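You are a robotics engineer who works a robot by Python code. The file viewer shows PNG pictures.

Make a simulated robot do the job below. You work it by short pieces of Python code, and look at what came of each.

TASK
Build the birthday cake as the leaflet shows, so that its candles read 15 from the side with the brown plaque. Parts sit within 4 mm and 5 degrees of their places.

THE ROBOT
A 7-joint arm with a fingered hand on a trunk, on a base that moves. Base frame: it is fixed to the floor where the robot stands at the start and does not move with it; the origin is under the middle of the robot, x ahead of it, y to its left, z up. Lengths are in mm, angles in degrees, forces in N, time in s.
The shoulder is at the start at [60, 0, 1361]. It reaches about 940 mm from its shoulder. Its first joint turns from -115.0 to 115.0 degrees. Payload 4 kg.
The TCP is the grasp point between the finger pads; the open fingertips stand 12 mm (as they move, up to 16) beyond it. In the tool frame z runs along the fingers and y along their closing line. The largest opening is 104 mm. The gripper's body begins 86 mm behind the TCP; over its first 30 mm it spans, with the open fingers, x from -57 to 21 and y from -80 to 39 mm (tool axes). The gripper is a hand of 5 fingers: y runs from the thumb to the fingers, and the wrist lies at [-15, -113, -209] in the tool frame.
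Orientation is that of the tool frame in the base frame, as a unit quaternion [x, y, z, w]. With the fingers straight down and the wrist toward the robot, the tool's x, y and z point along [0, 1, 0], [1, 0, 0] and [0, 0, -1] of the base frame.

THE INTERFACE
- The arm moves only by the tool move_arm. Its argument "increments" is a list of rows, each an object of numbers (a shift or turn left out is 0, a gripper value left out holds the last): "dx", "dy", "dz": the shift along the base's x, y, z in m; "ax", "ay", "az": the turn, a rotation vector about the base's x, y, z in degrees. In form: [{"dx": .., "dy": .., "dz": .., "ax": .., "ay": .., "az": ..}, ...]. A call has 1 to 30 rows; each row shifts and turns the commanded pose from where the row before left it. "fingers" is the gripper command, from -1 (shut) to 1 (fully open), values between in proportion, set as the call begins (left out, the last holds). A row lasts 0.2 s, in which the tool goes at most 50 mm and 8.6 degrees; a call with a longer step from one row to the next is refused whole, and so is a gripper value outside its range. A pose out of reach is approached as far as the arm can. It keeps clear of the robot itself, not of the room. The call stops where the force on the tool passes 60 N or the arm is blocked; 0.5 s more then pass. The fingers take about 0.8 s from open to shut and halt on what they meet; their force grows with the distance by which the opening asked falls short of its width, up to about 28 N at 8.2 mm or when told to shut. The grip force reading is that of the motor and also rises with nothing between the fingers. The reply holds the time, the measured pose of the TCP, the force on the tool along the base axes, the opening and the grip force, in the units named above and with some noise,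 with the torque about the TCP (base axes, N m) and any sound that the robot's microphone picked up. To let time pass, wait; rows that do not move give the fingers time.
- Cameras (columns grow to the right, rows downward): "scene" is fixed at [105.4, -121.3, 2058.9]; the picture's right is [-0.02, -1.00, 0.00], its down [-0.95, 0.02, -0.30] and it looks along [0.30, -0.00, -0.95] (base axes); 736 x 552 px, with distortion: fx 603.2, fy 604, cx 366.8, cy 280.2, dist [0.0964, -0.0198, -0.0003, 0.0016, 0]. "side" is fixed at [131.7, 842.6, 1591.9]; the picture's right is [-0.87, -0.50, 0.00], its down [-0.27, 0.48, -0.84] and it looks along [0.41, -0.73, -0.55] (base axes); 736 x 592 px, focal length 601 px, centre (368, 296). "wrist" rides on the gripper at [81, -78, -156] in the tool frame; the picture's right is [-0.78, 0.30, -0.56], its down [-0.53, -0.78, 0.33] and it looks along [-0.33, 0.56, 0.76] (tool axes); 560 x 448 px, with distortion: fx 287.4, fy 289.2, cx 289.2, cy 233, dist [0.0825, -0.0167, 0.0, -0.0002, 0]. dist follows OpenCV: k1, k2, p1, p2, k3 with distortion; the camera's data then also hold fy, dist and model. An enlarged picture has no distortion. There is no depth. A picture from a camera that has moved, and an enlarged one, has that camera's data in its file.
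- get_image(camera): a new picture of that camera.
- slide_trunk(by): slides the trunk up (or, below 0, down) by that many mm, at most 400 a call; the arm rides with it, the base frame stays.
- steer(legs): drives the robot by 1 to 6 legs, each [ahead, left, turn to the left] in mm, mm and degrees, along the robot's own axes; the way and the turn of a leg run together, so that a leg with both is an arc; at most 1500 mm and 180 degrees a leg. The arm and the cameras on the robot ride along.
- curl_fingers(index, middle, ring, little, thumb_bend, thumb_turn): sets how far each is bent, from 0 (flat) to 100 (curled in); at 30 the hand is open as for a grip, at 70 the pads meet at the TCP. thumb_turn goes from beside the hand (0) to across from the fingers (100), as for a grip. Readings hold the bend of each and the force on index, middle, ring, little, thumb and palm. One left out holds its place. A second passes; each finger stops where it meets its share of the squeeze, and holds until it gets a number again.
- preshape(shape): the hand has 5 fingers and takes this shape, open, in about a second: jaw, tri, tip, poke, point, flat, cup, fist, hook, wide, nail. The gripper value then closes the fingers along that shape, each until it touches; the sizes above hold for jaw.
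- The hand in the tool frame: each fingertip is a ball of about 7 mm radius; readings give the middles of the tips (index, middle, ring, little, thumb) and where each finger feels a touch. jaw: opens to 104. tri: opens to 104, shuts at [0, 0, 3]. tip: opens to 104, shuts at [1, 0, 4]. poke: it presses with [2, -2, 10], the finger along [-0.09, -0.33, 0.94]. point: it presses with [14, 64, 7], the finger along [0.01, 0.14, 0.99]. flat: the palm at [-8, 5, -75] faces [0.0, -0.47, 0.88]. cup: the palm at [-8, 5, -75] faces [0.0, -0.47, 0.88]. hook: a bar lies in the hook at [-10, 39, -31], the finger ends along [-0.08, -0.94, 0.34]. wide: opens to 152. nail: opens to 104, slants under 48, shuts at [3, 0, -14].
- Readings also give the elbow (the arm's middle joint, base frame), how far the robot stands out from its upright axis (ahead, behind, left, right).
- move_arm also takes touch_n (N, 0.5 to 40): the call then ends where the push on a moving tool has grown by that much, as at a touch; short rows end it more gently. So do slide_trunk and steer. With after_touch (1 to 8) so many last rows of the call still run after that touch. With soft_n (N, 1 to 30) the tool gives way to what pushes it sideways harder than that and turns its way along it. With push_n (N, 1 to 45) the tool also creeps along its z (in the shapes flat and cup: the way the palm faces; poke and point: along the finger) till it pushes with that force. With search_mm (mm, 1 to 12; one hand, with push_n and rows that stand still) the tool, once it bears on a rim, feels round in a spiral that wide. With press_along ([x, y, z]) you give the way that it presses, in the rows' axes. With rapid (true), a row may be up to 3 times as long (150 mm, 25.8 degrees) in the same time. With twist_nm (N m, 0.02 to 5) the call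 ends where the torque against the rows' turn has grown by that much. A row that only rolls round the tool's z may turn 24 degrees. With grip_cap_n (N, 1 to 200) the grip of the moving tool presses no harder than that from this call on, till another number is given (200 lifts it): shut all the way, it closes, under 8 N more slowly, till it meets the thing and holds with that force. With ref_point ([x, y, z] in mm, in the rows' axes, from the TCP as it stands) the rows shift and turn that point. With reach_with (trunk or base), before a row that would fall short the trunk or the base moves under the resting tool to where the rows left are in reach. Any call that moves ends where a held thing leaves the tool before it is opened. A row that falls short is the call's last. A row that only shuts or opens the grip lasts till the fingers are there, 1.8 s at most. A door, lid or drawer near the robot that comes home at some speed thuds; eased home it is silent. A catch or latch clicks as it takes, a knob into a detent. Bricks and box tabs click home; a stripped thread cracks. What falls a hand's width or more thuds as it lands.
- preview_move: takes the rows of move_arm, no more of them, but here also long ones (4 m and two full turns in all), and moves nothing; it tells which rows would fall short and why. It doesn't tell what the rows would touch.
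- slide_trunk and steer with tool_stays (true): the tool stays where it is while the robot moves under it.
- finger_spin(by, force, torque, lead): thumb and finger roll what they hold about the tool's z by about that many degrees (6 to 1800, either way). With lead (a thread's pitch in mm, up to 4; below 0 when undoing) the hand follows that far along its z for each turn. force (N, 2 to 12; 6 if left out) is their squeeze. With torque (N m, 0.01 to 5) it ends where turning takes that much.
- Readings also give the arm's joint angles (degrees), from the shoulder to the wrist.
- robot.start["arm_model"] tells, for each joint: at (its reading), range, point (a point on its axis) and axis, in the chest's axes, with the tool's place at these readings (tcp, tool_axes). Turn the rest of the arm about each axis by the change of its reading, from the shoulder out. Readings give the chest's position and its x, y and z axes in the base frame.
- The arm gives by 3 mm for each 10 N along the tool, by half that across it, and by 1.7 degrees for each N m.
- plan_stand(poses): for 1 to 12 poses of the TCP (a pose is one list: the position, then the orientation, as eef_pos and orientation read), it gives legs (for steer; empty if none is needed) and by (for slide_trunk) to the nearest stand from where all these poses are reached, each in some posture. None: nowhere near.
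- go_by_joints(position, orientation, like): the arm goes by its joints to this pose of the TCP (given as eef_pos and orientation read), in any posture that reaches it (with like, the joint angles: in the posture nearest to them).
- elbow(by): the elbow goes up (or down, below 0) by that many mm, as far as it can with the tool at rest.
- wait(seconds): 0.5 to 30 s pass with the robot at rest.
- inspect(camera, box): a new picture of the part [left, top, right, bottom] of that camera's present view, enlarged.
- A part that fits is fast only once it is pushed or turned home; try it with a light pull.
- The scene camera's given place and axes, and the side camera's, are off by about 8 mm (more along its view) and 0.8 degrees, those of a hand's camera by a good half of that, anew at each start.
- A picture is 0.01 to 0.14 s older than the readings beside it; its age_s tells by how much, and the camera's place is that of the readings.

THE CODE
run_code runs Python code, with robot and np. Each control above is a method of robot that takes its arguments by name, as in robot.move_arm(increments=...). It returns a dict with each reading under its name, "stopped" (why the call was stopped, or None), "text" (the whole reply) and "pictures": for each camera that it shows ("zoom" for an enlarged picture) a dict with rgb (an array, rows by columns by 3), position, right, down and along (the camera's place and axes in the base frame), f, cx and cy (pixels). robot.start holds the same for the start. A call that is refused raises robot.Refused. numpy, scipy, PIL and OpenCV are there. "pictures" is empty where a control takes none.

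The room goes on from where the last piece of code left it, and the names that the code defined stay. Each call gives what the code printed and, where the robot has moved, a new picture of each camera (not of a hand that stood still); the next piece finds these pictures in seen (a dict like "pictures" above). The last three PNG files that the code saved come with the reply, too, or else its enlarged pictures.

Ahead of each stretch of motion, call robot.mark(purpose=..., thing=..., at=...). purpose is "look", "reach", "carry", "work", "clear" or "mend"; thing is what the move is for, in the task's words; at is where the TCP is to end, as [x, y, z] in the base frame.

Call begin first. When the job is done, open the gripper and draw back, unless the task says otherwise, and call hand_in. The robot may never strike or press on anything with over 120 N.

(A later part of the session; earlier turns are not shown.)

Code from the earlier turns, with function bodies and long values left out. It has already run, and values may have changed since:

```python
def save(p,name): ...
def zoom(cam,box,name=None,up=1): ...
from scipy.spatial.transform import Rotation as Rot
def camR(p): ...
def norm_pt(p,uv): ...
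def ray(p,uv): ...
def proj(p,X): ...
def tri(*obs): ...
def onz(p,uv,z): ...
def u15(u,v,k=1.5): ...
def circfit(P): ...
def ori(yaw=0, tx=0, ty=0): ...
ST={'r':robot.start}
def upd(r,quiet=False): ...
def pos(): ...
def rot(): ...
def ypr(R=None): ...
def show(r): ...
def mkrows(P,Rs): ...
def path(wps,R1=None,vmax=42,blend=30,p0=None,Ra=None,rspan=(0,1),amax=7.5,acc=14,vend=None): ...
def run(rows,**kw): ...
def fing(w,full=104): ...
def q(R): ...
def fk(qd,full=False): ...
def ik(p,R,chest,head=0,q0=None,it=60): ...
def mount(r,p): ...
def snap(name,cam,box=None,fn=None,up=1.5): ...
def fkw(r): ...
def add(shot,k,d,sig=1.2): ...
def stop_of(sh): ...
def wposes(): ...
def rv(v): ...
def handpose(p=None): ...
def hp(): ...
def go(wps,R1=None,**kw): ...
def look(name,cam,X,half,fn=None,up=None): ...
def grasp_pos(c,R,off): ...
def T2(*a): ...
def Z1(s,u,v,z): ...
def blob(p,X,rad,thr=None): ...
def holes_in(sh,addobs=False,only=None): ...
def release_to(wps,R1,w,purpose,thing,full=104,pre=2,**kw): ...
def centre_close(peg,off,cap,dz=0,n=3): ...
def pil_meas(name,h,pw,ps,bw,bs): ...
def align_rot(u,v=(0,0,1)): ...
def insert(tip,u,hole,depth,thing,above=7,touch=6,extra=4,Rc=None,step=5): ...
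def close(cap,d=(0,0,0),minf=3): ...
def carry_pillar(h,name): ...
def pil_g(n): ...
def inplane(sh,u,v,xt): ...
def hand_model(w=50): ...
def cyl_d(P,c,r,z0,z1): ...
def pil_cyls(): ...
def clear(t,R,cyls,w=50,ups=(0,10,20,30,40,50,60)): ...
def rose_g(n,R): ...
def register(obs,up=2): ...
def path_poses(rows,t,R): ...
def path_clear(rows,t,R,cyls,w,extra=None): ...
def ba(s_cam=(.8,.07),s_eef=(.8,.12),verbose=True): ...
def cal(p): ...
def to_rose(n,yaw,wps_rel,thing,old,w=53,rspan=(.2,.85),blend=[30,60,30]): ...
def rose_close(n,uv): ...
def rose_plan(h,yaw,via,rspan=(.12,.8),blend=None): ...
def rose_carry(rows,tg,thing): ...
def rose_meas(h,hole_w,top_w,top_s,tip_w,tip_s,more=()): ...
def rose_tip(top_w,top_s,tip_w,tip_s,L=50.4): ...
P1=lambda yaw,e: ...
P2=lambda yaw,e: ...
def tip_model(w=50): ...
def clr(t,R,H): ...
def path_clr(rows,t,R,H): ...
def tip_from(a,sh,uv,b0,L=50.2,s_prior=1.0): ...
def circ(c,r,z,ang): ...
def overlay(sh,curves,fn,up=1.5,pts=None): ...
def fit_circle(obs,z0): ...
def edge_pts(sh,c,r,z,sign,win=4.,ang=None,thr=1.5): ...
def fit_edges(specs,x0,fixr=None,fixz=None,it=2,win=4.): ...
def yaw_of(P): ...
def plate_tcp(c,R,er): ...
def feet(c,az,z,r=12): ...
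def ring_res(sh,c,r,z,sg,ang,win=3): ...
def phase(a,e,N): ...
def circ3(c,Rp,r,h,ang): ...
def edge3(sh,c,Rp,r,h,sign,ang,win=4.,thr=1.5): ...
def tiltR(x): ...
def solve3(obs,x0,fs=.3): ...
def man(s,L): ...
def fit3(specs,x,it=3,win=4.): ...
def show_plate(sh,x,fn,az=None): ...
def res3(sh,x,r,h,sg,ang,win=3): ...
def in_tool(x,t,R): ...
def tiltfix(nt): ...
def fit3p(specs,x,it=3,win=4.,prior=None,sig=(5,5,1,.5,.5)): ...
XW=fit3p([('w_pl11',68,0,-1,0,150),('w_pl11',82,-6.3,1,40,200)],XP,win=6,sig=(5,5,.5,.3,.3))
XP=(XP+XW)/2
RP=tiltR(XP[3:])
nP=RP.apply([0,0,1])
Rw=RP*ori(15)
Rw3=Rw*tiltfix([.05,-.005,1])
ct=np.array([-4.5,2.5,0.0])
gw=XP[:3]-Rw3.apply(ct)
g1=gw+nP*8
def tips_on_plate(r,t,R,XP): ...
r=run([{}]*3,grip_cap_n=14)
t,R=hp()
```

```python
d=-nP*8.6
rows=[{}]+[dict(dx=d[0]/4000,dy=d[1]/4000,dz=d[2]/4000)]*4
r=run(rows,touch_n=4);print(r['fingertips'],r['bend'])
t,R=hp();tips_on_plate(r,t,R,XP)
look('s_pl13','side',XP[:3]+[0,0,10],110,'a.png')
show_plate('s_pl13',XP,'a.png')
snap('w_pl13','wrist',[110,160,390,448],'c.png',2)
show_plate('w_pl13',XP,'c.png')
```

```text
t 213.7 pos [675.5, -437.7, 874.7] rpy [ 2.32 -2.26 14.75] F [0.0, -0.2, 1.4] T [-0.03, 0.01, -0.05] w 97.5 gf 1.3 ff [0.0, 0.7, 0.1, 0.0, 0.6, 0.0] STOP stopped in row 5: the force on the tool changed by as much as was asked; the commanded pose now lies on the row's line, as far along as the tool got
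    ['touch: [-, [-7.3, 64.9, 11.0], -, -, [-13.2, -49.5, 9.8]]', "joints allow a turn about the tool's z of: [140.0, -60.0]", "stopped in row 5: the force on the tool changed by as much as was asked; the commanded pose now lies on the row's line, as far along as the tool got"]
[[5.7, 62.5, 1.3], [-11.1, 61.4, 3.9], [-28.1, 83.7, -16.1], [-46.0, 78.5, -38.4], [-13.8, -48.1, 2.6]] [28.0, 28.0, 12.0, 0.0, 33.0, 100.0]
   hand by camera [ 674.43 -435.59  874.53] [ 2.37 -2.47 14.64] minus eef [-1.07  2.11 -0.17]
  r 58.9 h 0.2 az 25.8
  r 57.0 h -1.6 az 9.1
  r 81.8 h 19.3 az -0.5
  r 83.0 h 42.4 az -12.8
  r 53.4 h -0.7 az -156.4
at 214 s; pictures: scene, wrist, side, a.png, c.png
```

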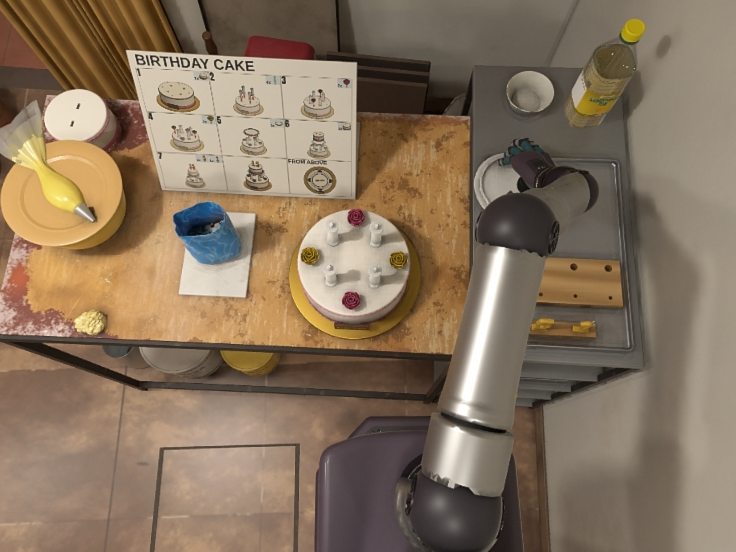

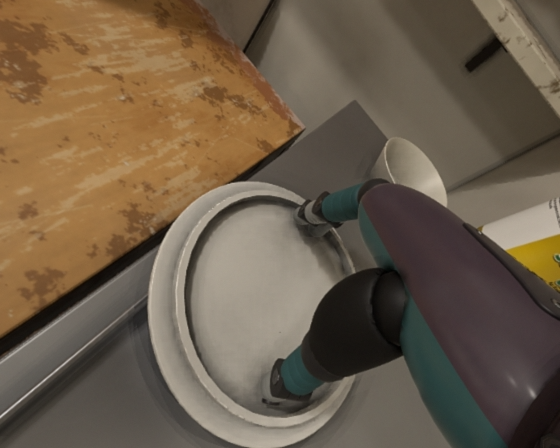

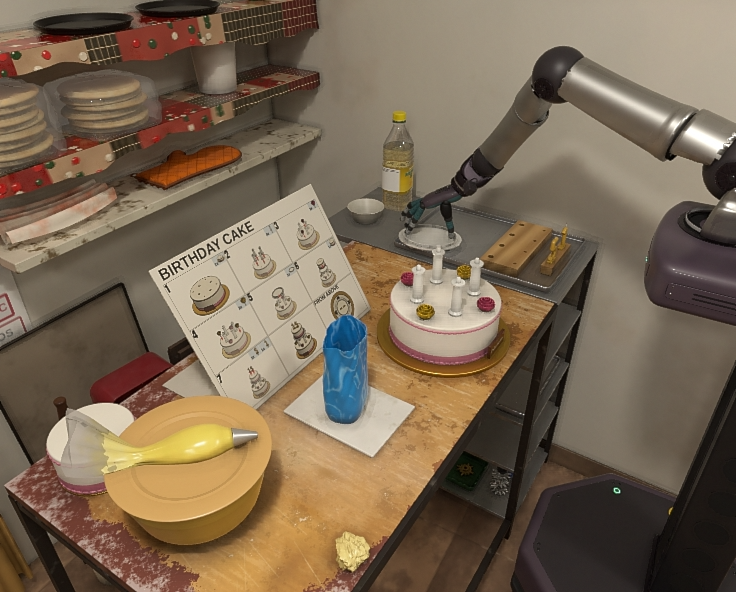

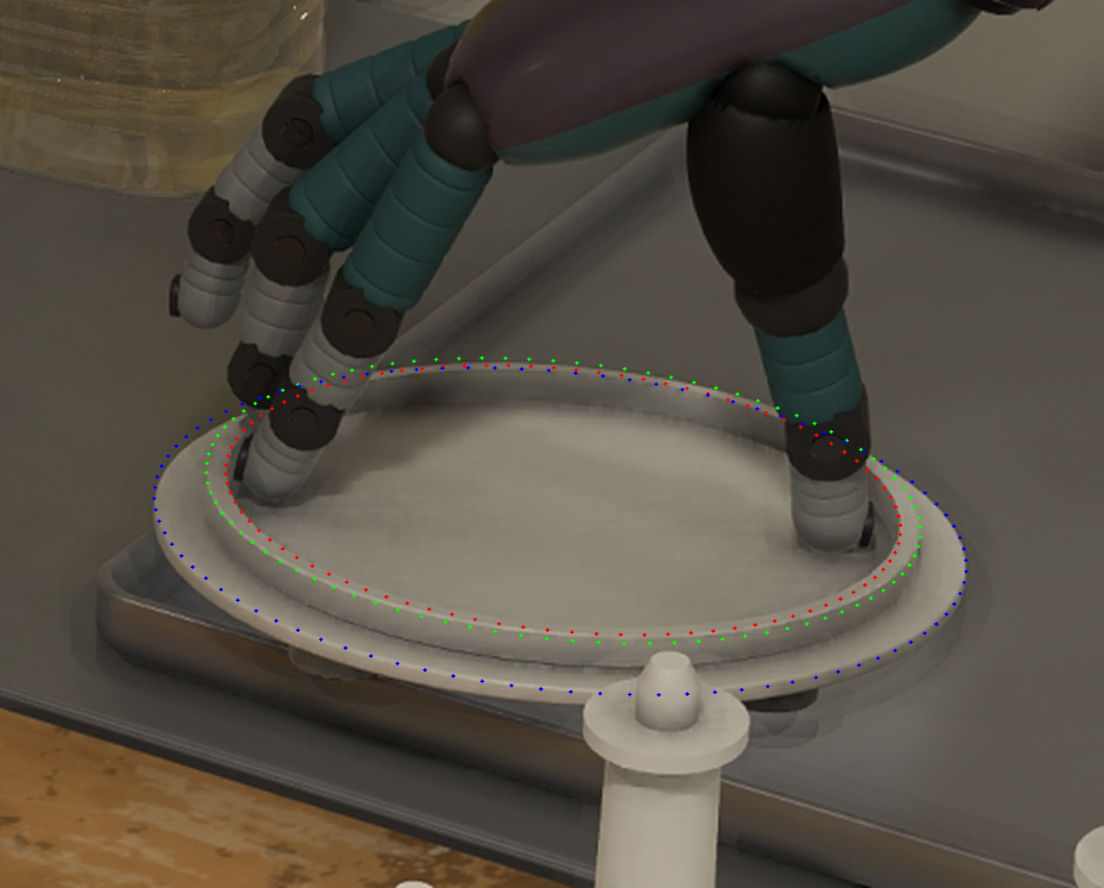

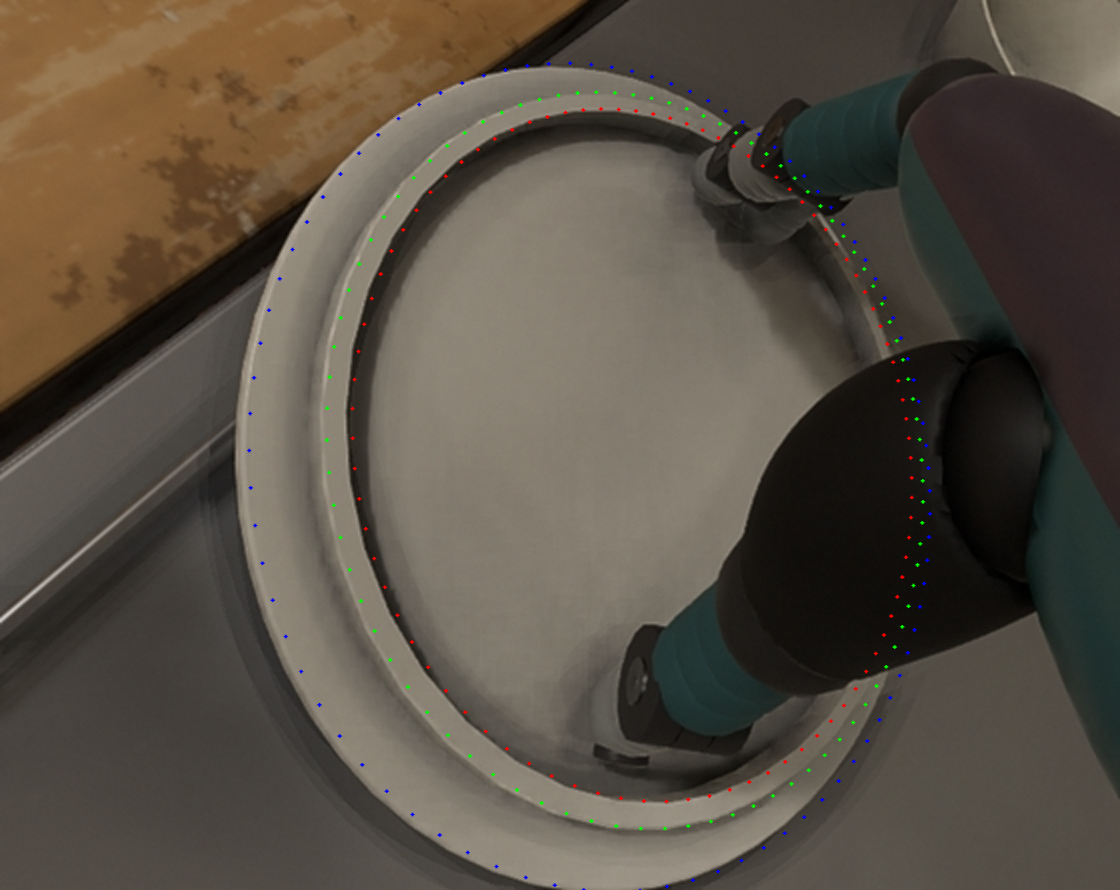

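```python
r=upd(robot.curl_fingers(index=23,middle=23,thumb_bend=23,thumb_turn=100));print(r['fingertips'],r['bend'])
r=run([{}]*4);print(r['fingertips'],r['bend'])
t,R=hp();tips_on_plate(r,t,R,XP)
look('s_pl14','side',XP[:3]+[0,0,10],110,'a.png')
show_plate('s_pl14',XP,'a.png')
snap('w_pl14','wrist',[110,160,390,448],'c.png',2)
show_plate('w_pl14',XP,'c.png')
```

```text
t 214.8 pos [675.3, -438.0, 874.7] rpy [ 2.32 -2.26 14.75] F [-0.2, 0.3, 1.1] T [-0.02, -0.01, 0.03] w 102.7 gf 3.7 ff [0.1, 4.0, 0.0, 0.0, 4.2, 0.0] STOP None
    ['mean force: [0.0, -0.14, 1.25]', 'touch: [-, [-13.2, 72.1, 3.9], -, -, [2.9, -61.7, 4.1]]']
[[7.4, 61.8, 0.7], [-11.2, 65.5, 2.2], [-28.1, 83.7, -16.1], [-46.0, 78.5, -38.4], [-1.1, -55.6, 2.9]] [27.0, 26.0, 12.0, 0.0, 33.0, 99.0]
t 215.7 pos [675.3, -437.8, 874.7] rpy [ 2.32 -2.26 14.75] F [-1.2, -1.2, 1.1] T [-0.03, 0.02, -0.01] w 101.5 gf 4.2 ff [0.1, 4.2, 0.1, 0.1, 4.4, 0.0] STOP None
    ['mean force: [-0.65, -0.33, 1.19]', 'touch: [-, [-13.1, 72.5, 4.1], -, -, [2.4, -60.6, 5.2]]', "joints allow a turn about the tool's z of: [140.0, -60.0]"]
[[7.4, 61.8, 0.7], [-11.2, 65.5, 2.2], [-28.1, 83.7, -16.1], [-46.0, 78.5, -38.4], [-0.6, -55.2, 4.2]] [27.0, 26.0, 12.0, 0.0, 33.0, 99.0]
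   hand by camera [ 674.18 -435.78  874.4 ] [ 2.4  -2.41 14.69] minus eef [-1.12  2.02 -0.3 ]
  r 58.3 h 0.5 az 27.6
  r 60.8 h -0.1 az 9.4
  r 81.6 h 19.1 az -0.6
  r 82.9 h 42.2 az -12.9
  r 60.3 h -3.1 az -169.7
at 216 s; pictures: scene, wrist, side, a.png, c.png
```

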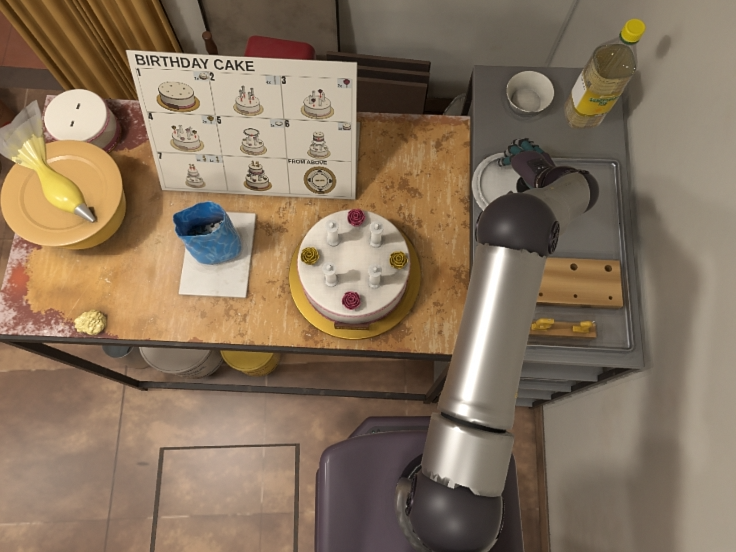

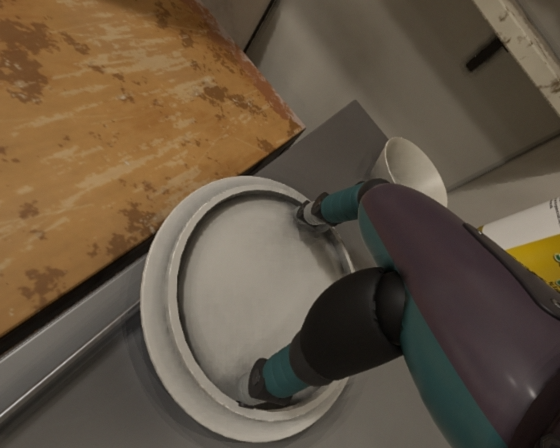

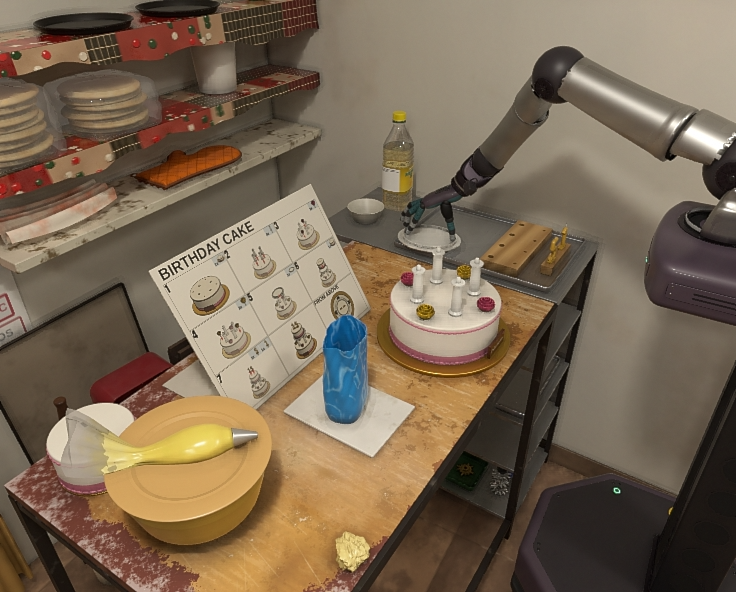

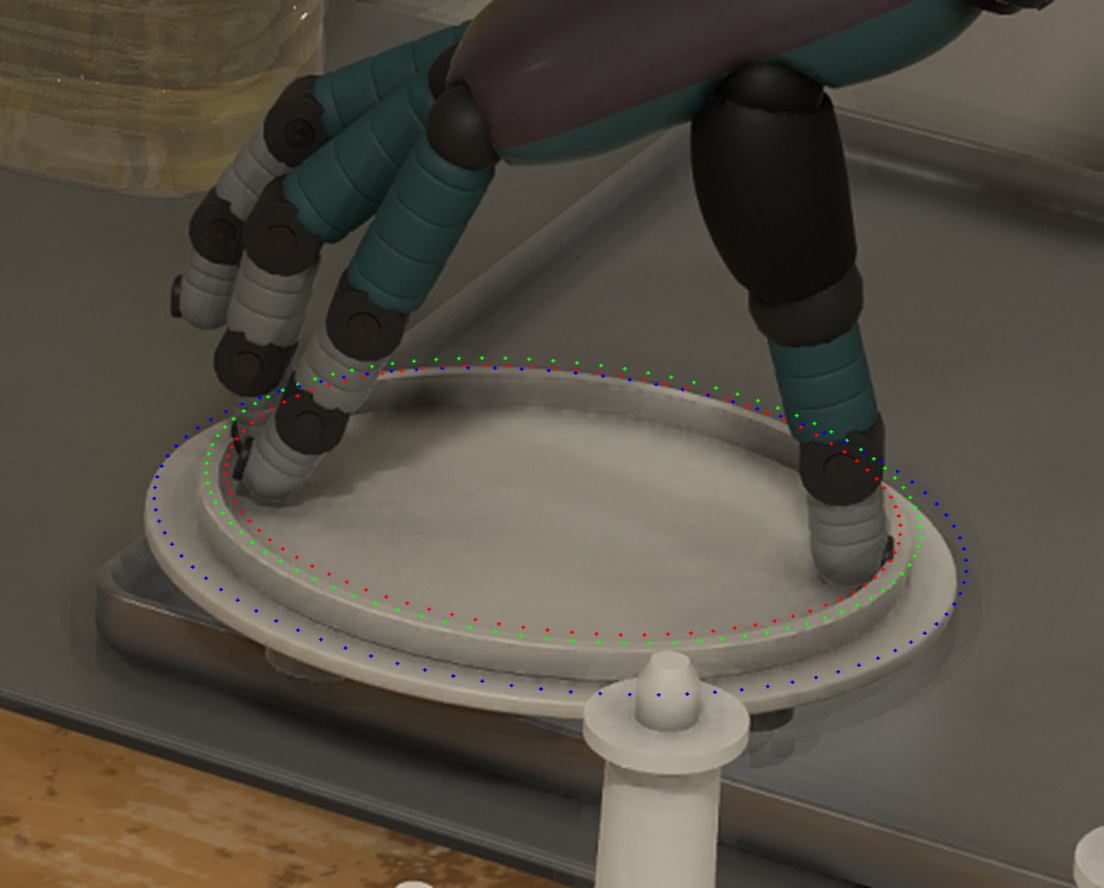

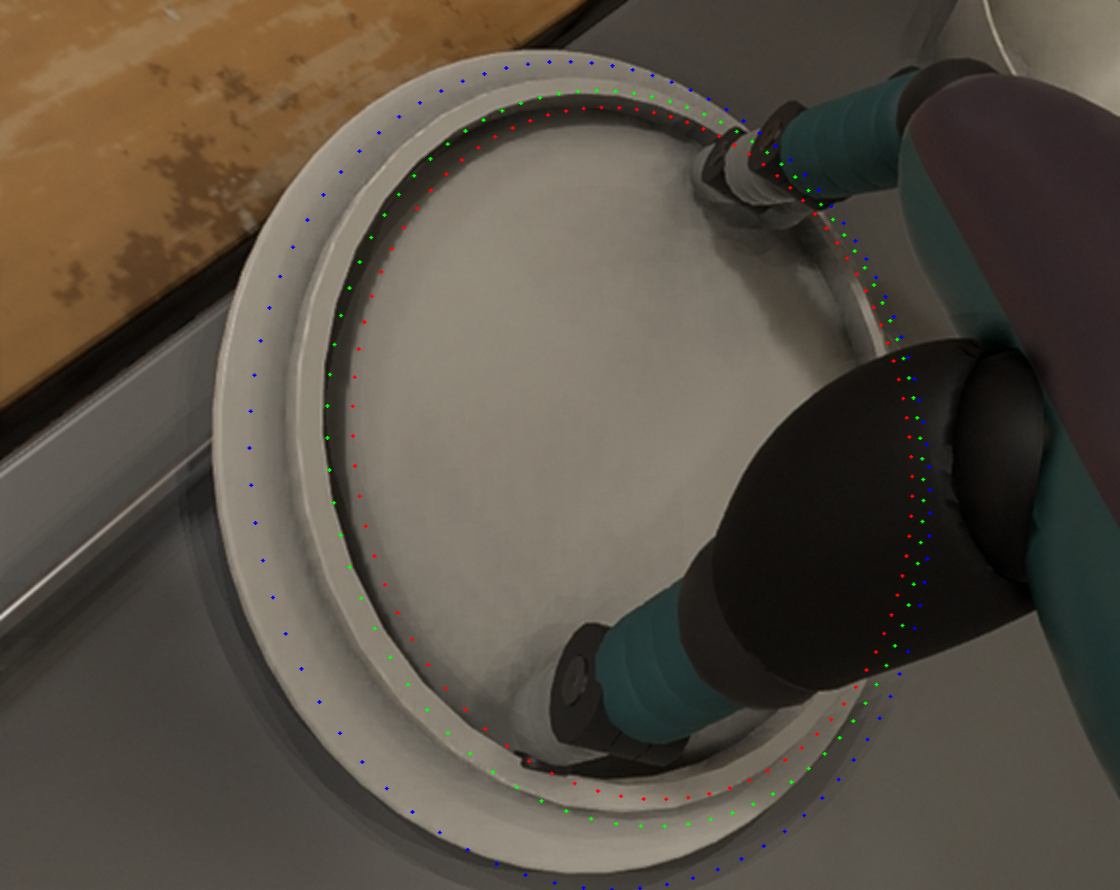

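```python
r=upd(robot.curl_fingers(index=17,thumb_bend=17));print(r['fingertips'],r['bend'])
t,R=hp();tips_on_plate(r,t,R,XP)
look('s_pl15','side',XP[:3]+[0,0,10],110,'a.png')
snap('w_pl15','wrist',[110,160,390,448],'c.png',2);
```

```text
t 216.6 pos [675.8, -436.7, 877.5] rpy [ 2.28 -2.58 14.58] F [1.0, -0.7, 4.0] T [-0.02, -0.03, -0.02] w 107.3 gf 9.8 ff [3.0, 6.2, 0.1, 0.1, 10.7, 0.1] STOP None
    ['mean force: [0.77, -0.44, 2.17]', 'touch: [[11.8, 65.6, 6.8], [-12.2, 64.5, 9.4], -, -, [9.4, -68.6, 4.3]]']
[[6.7, 60.1, 1.9], [-11.1, 58.7, 6.0], [-28.1, 83.7, -16.1], [-46.0, 78.5, -38.4], [6.1, -62.2, 0.5]] [30.0, 30.0, 12.0, 0.0, 34.0, 96.0]
   hand by camera [ 675.22 -436.15  876.48] [ 2.25 -2.6  14.63] minus eef [-0.58  0.55 -1.02]
  r 57.3 h 1.6 az 26.6
  r 55.1 h -1.6 az 8.2
  r 82.6 h 21.5 az -0.8
  r 83.8 h 44.7 az -12.9
  r 67.1 h 2.1 az -174.8
at 217 s; pictures: scene, wrist, side, a.png, c.png
```

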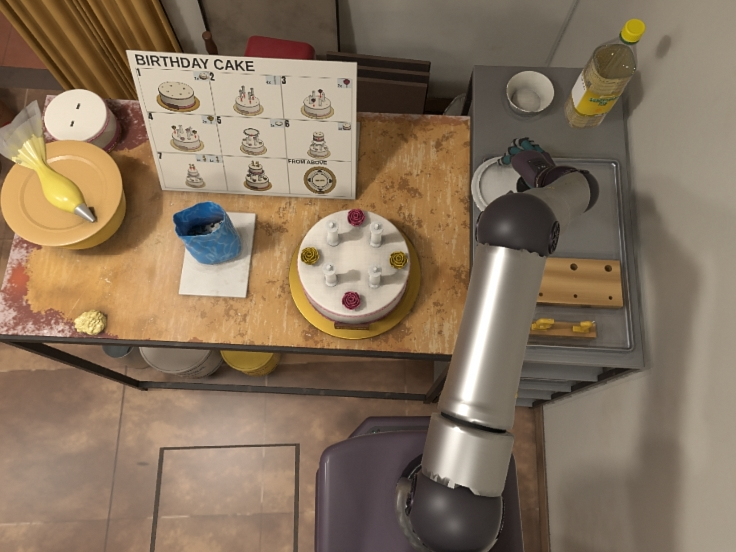

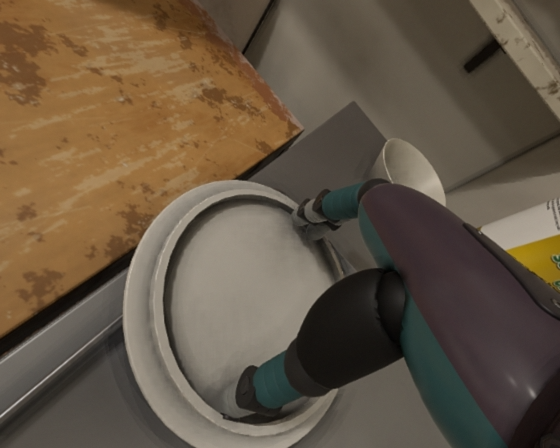

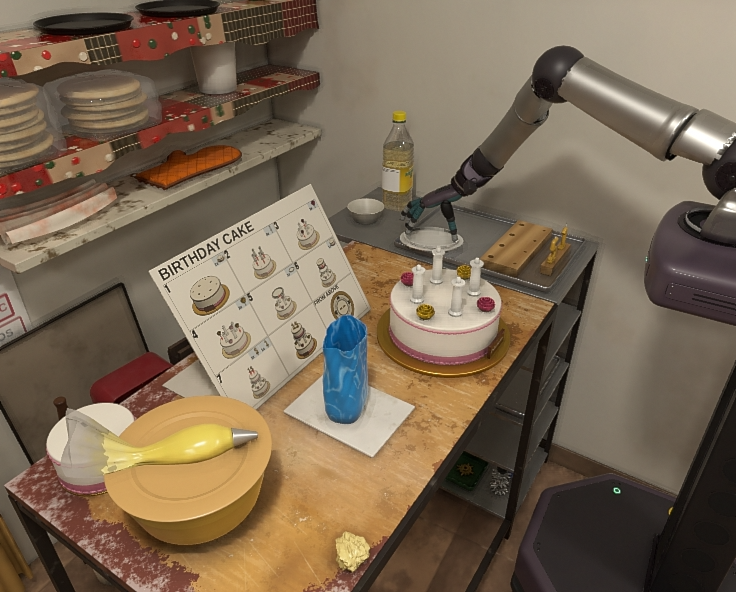

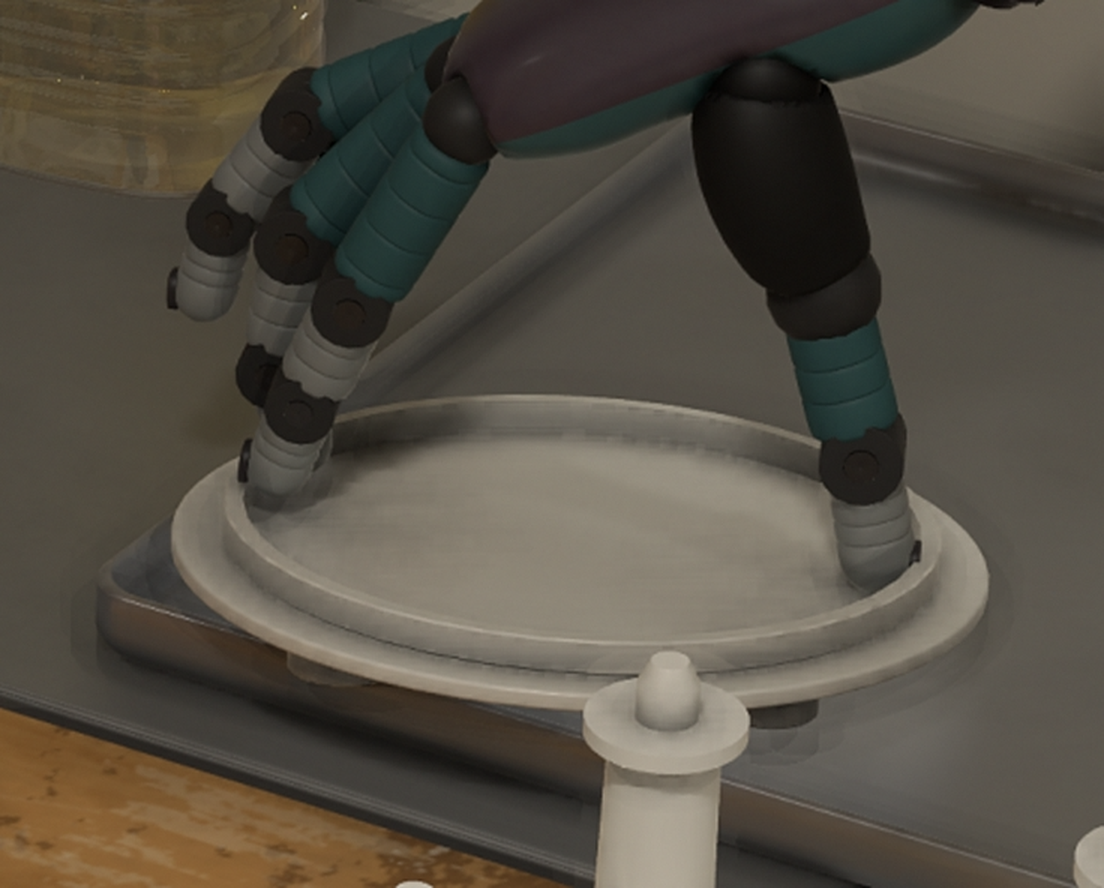

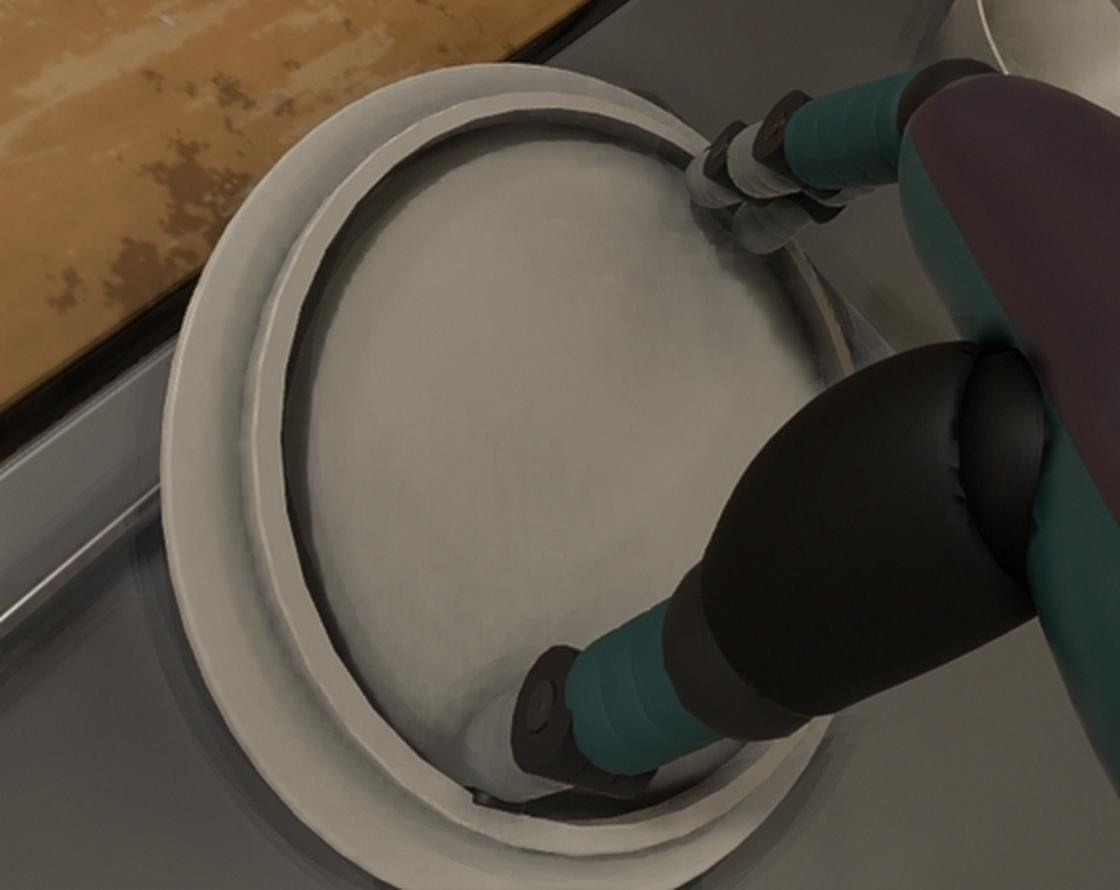

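```python
robot.mark(purpose='carry',thing='plate',at=[490.,-100.,1028.])
r=run([dict(dz=.002),dict(dz=.003),dict(dz=.004),dict(dz=.004),dict(dz=.003),dict(dz=.001)])
t,R=hp();print(r['fingertips'],r['bend'])
look('s_pl16','side',XP[:3]+[0,0,10],110,'a.png')
snap('w_pl16','wrist',[110,160,390,448],'c.png',2);
```

```text
t 218.0 pos [675.1, -436.1, 883.2] rpy [ 2.24 -2.33 14.59] F [-0.4, 0.2, 0.4] T [-0.03, -0.01, -0.01] w 117.9 gf 0.1 ff [0.0, 0.0, 0.1, 0.0, 0.0, 0.0] STOP stopped in row 5: the held thing left the tool; the commanded pose is now the measured one
    ["joints allow a turn about the tool's z of: [140.0, -60.0]", 'stopped in row 5: the held thing left the tool; the commanded pose is now the measured one']
   hand by camera [ 676.41 -435.27  882.78] [ 2.36 -2.42 14.75] minus eef [ 1.31  0.83 -0.42]
[[6.9, 62.0, 0.5], [-10.9, 70.9, 2.2], [-28.1, 83.7, -16.1], [-46.0, 78.5, -38.4], [4.5, -71.0, -3.5]] [27.0, 23.0, 12.0, 0.0, 16.0, 97.0]
at 218 s; pictures: scene, wrist, side, a.png, c.png
```

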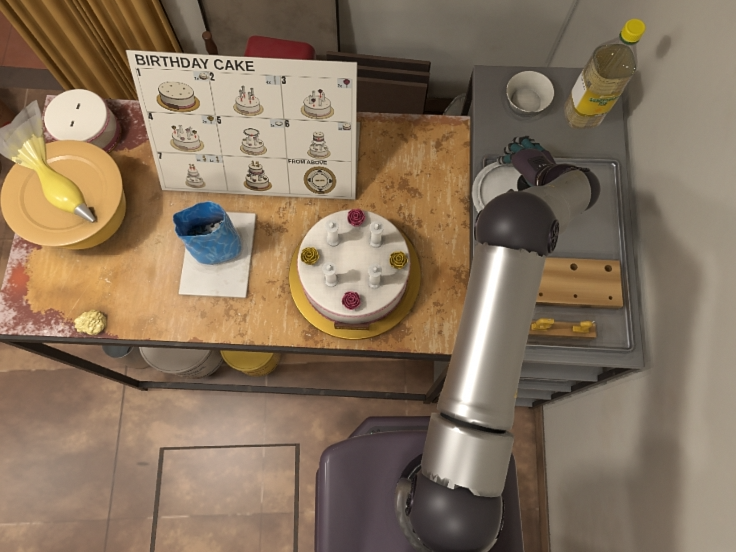

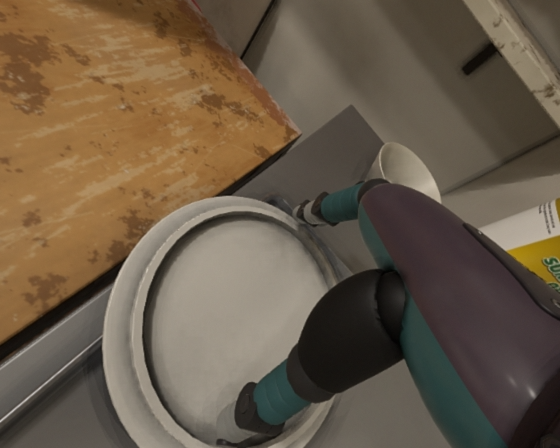

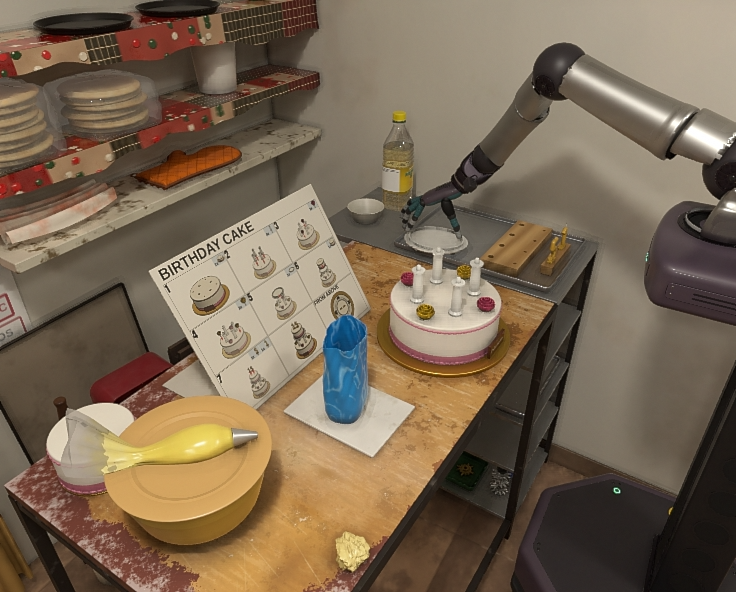

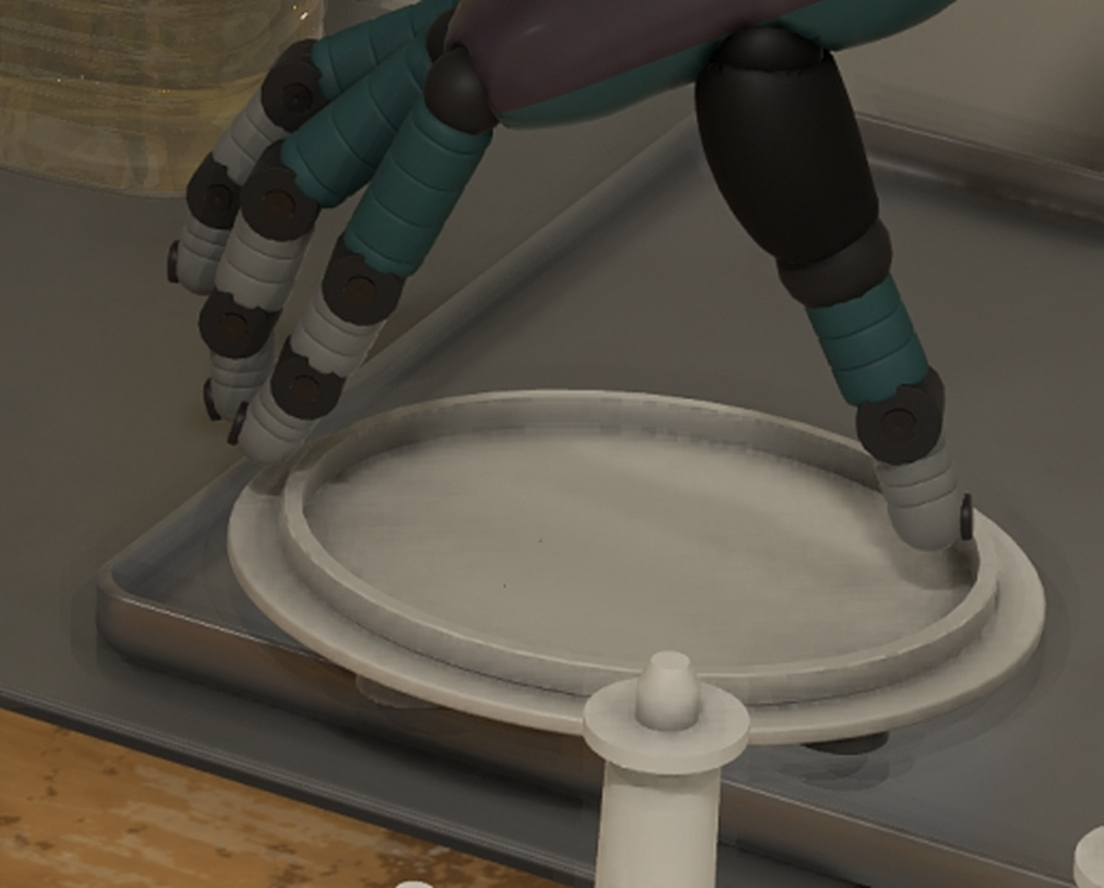

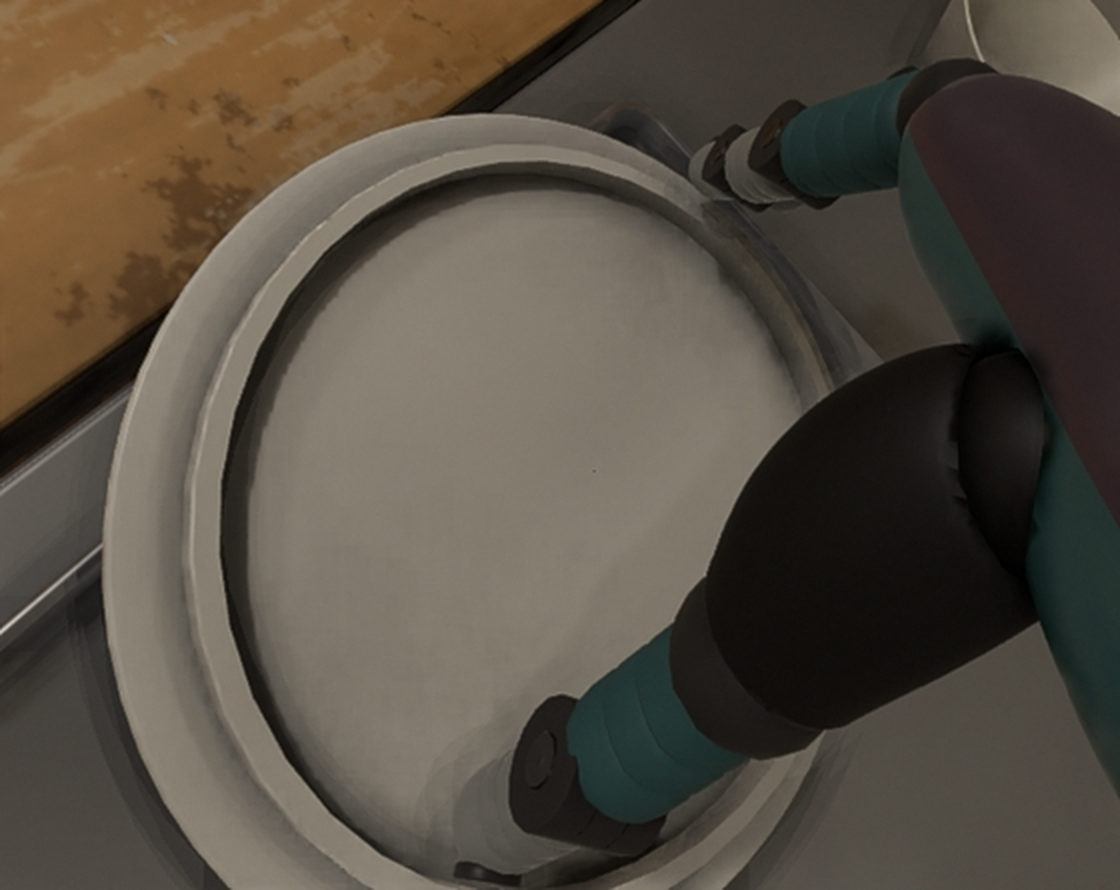

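```python
look('z_pl16','scene',(665,-420,860),130,'b.png')
x,n,e=solve3([('s_pl16',man('s_pl16',[(302,510),(580,402),(800,437),(975,575),(450,415),(700,667)]),68,0),
              ('w_pl16',man('w_pl16',[(220,530),(490,163),(330,240),(300,770),(700,235)]),68,0)],[667,-432,872.8,5.5,-.8],2)
print(x,e)
XP=fit3p([('s_pl16',68,0,-1,240,360),('s_pl16',72,0,1,265,335),('s_pl16',82,-10.3,1,60,190),('w_pl16',68,0,-1,0,150),('w_pl16',82,-6.3,1,40,140),('z_pl16',68,0,-1,40,110),('z_pl16',82,-6.3,1,50,110)],np.r_[x[:2],872.8,5.5,-.8],win=6)
for k,fn in (('z_pl16','a.png'),('s_pl16','b.png'),('w_pl16','c.png')): show_plate(k,XP,fn,157.3)
print(phase(*res3('w_pl16',XP,68,0,-1,np.arange(0,150,.5),5),40))
print(robot.start['arm_model']);print(ST['r']['joint angles'],ST['r']['chest position'])
```

```text
[ 661.5  -434.01  872.05    5.74    0.95] 0.52
[ 661.17 -434.54  873.08    5.87   -0.54] 312 0.14
(np.float64(0.079), np.float64(4.1), array([-3.49,  0.47,  5.  ]), np.float64(0.053))
{'at': [105.8, 57.32, 16.33, 76.33, 28.42, 55.35, -114.31], 'range': [[-112.0, 112.0], [-18.0, 155.0], [-147.0, 147.0], [2.0, 152.0], [-164.0, 164.0], [-115.0, 115.0], [-172.0, 172.0]], 'point': [[60.4, 1.8, -99.9], [60.4, 1.9, 0.1], [36.3, -83.0, 56.9], [-19.8, -281.2, 189.5], [-11.8, -365.4, 116.0], [5.2, -544.2, -40.2], [47.3, -544.3, -96.1]], 'axis': [[-0.0003, -0.0014, -1.0], [0.9622, -0.2724, 0.0001], [-0.2291, -0.8091, 0.5412], [0.9648, -0.115, 0.2365], [0.0713, -0.7512, -0.6562], [0.7281, -0.4105, 0.549], [0.6014, -0.0019, -0.799]], 'slides': [False, False, False, False, False, False, False], 'tcp': [118.5, -529.7, -249.5], 'tool_axes': [[0.0, 1.0, -0.0024], [1.0, 0.0, -0.0005], [-0.0005, -0.0024, -1.0]]}
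[14.2, 74.6, -23.1, 66.7, -88.3, -41.2, 75.8] [2.4, -231.1, 1243.5]
at 218 s; pictures: a.png, b.png, c.png
```

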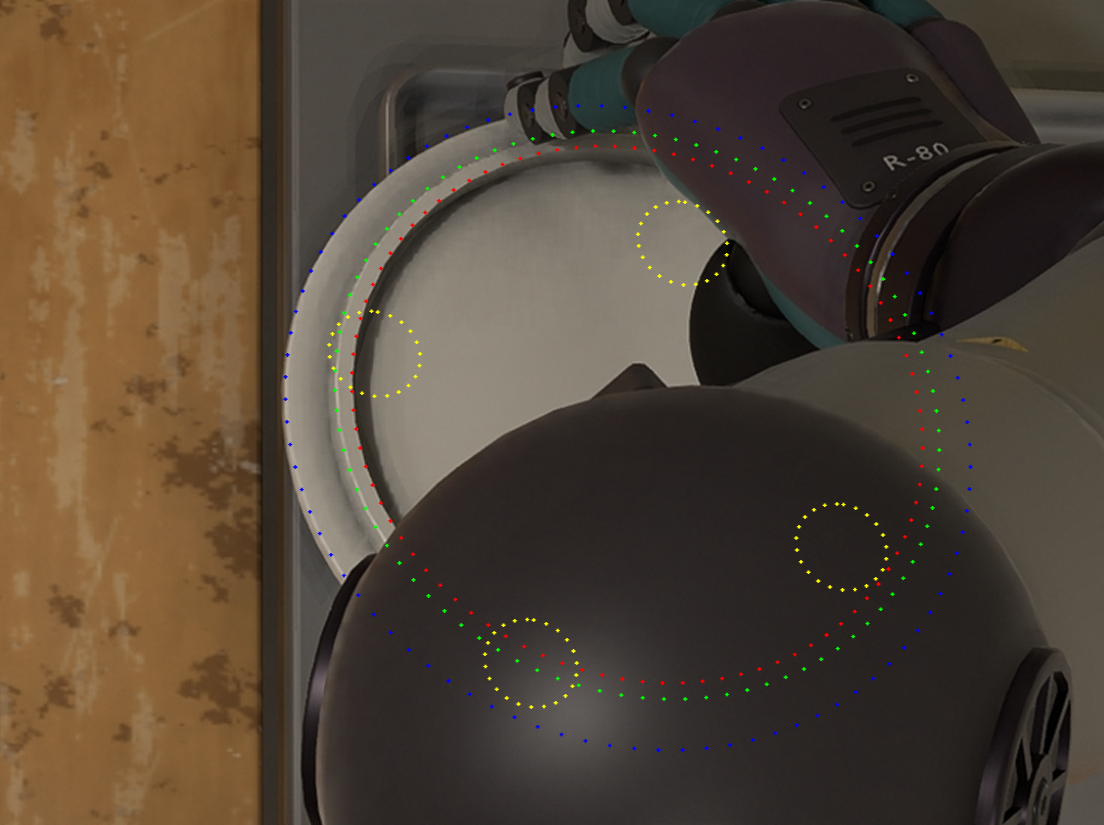

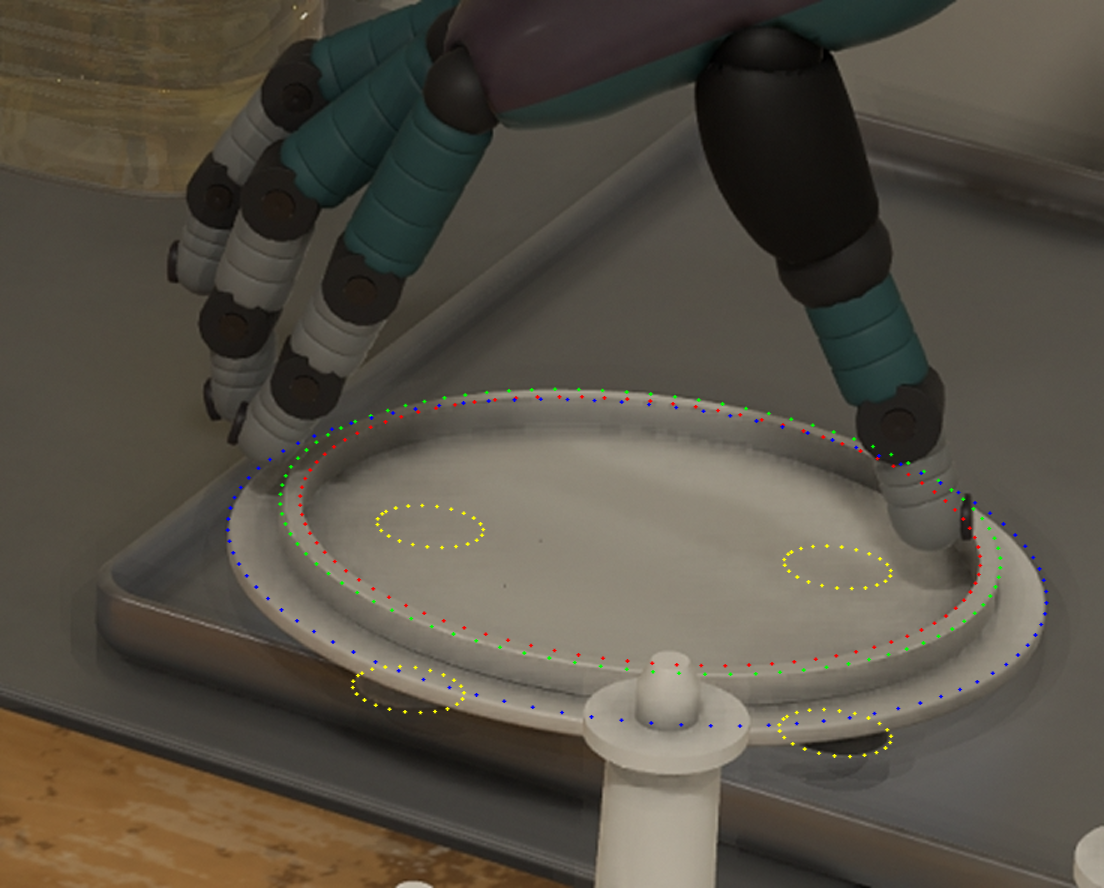

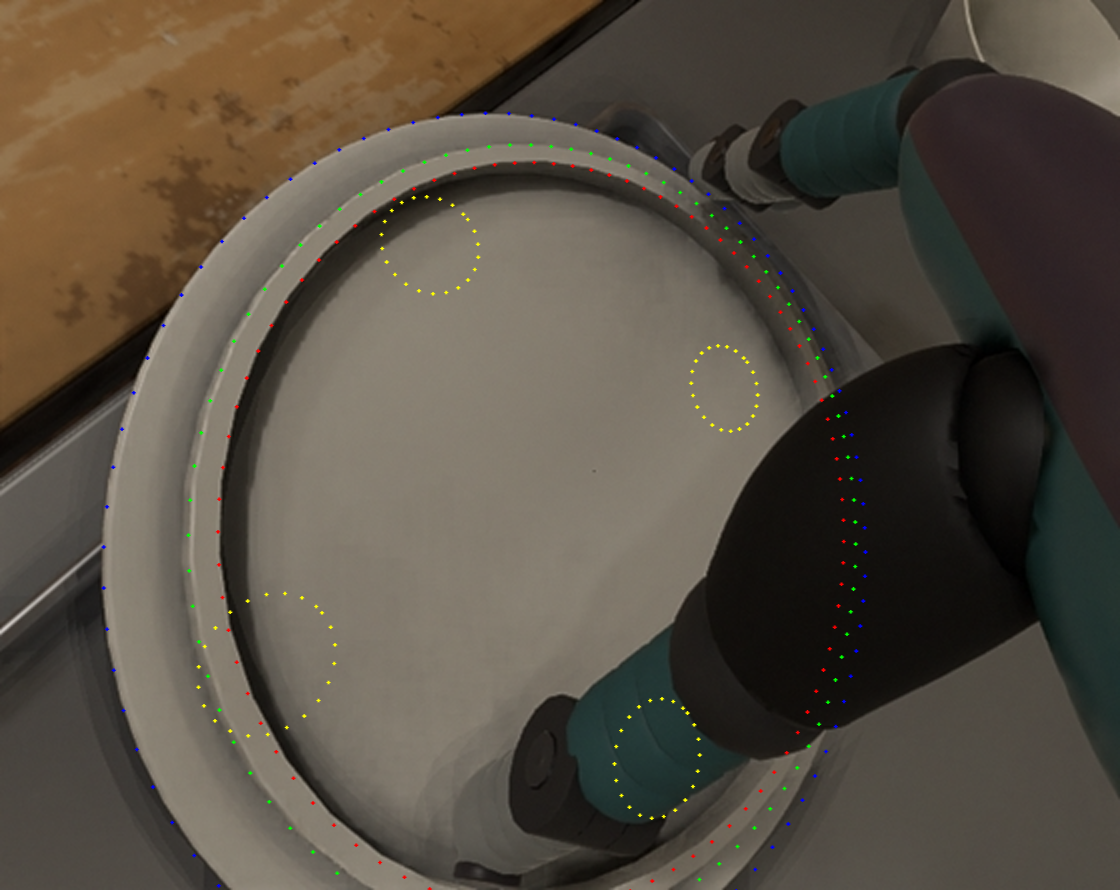

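```python
look('z_tr','scene',(660,-360,850),170,'a.png')
look('s_tr','side',(660,-360,850),110,'b.png')
snap('w_tr','wrist',[0,150,280,374],'c.png',2);
```

```text
at 218 s; pictures: a.png, b.png, c.png
```

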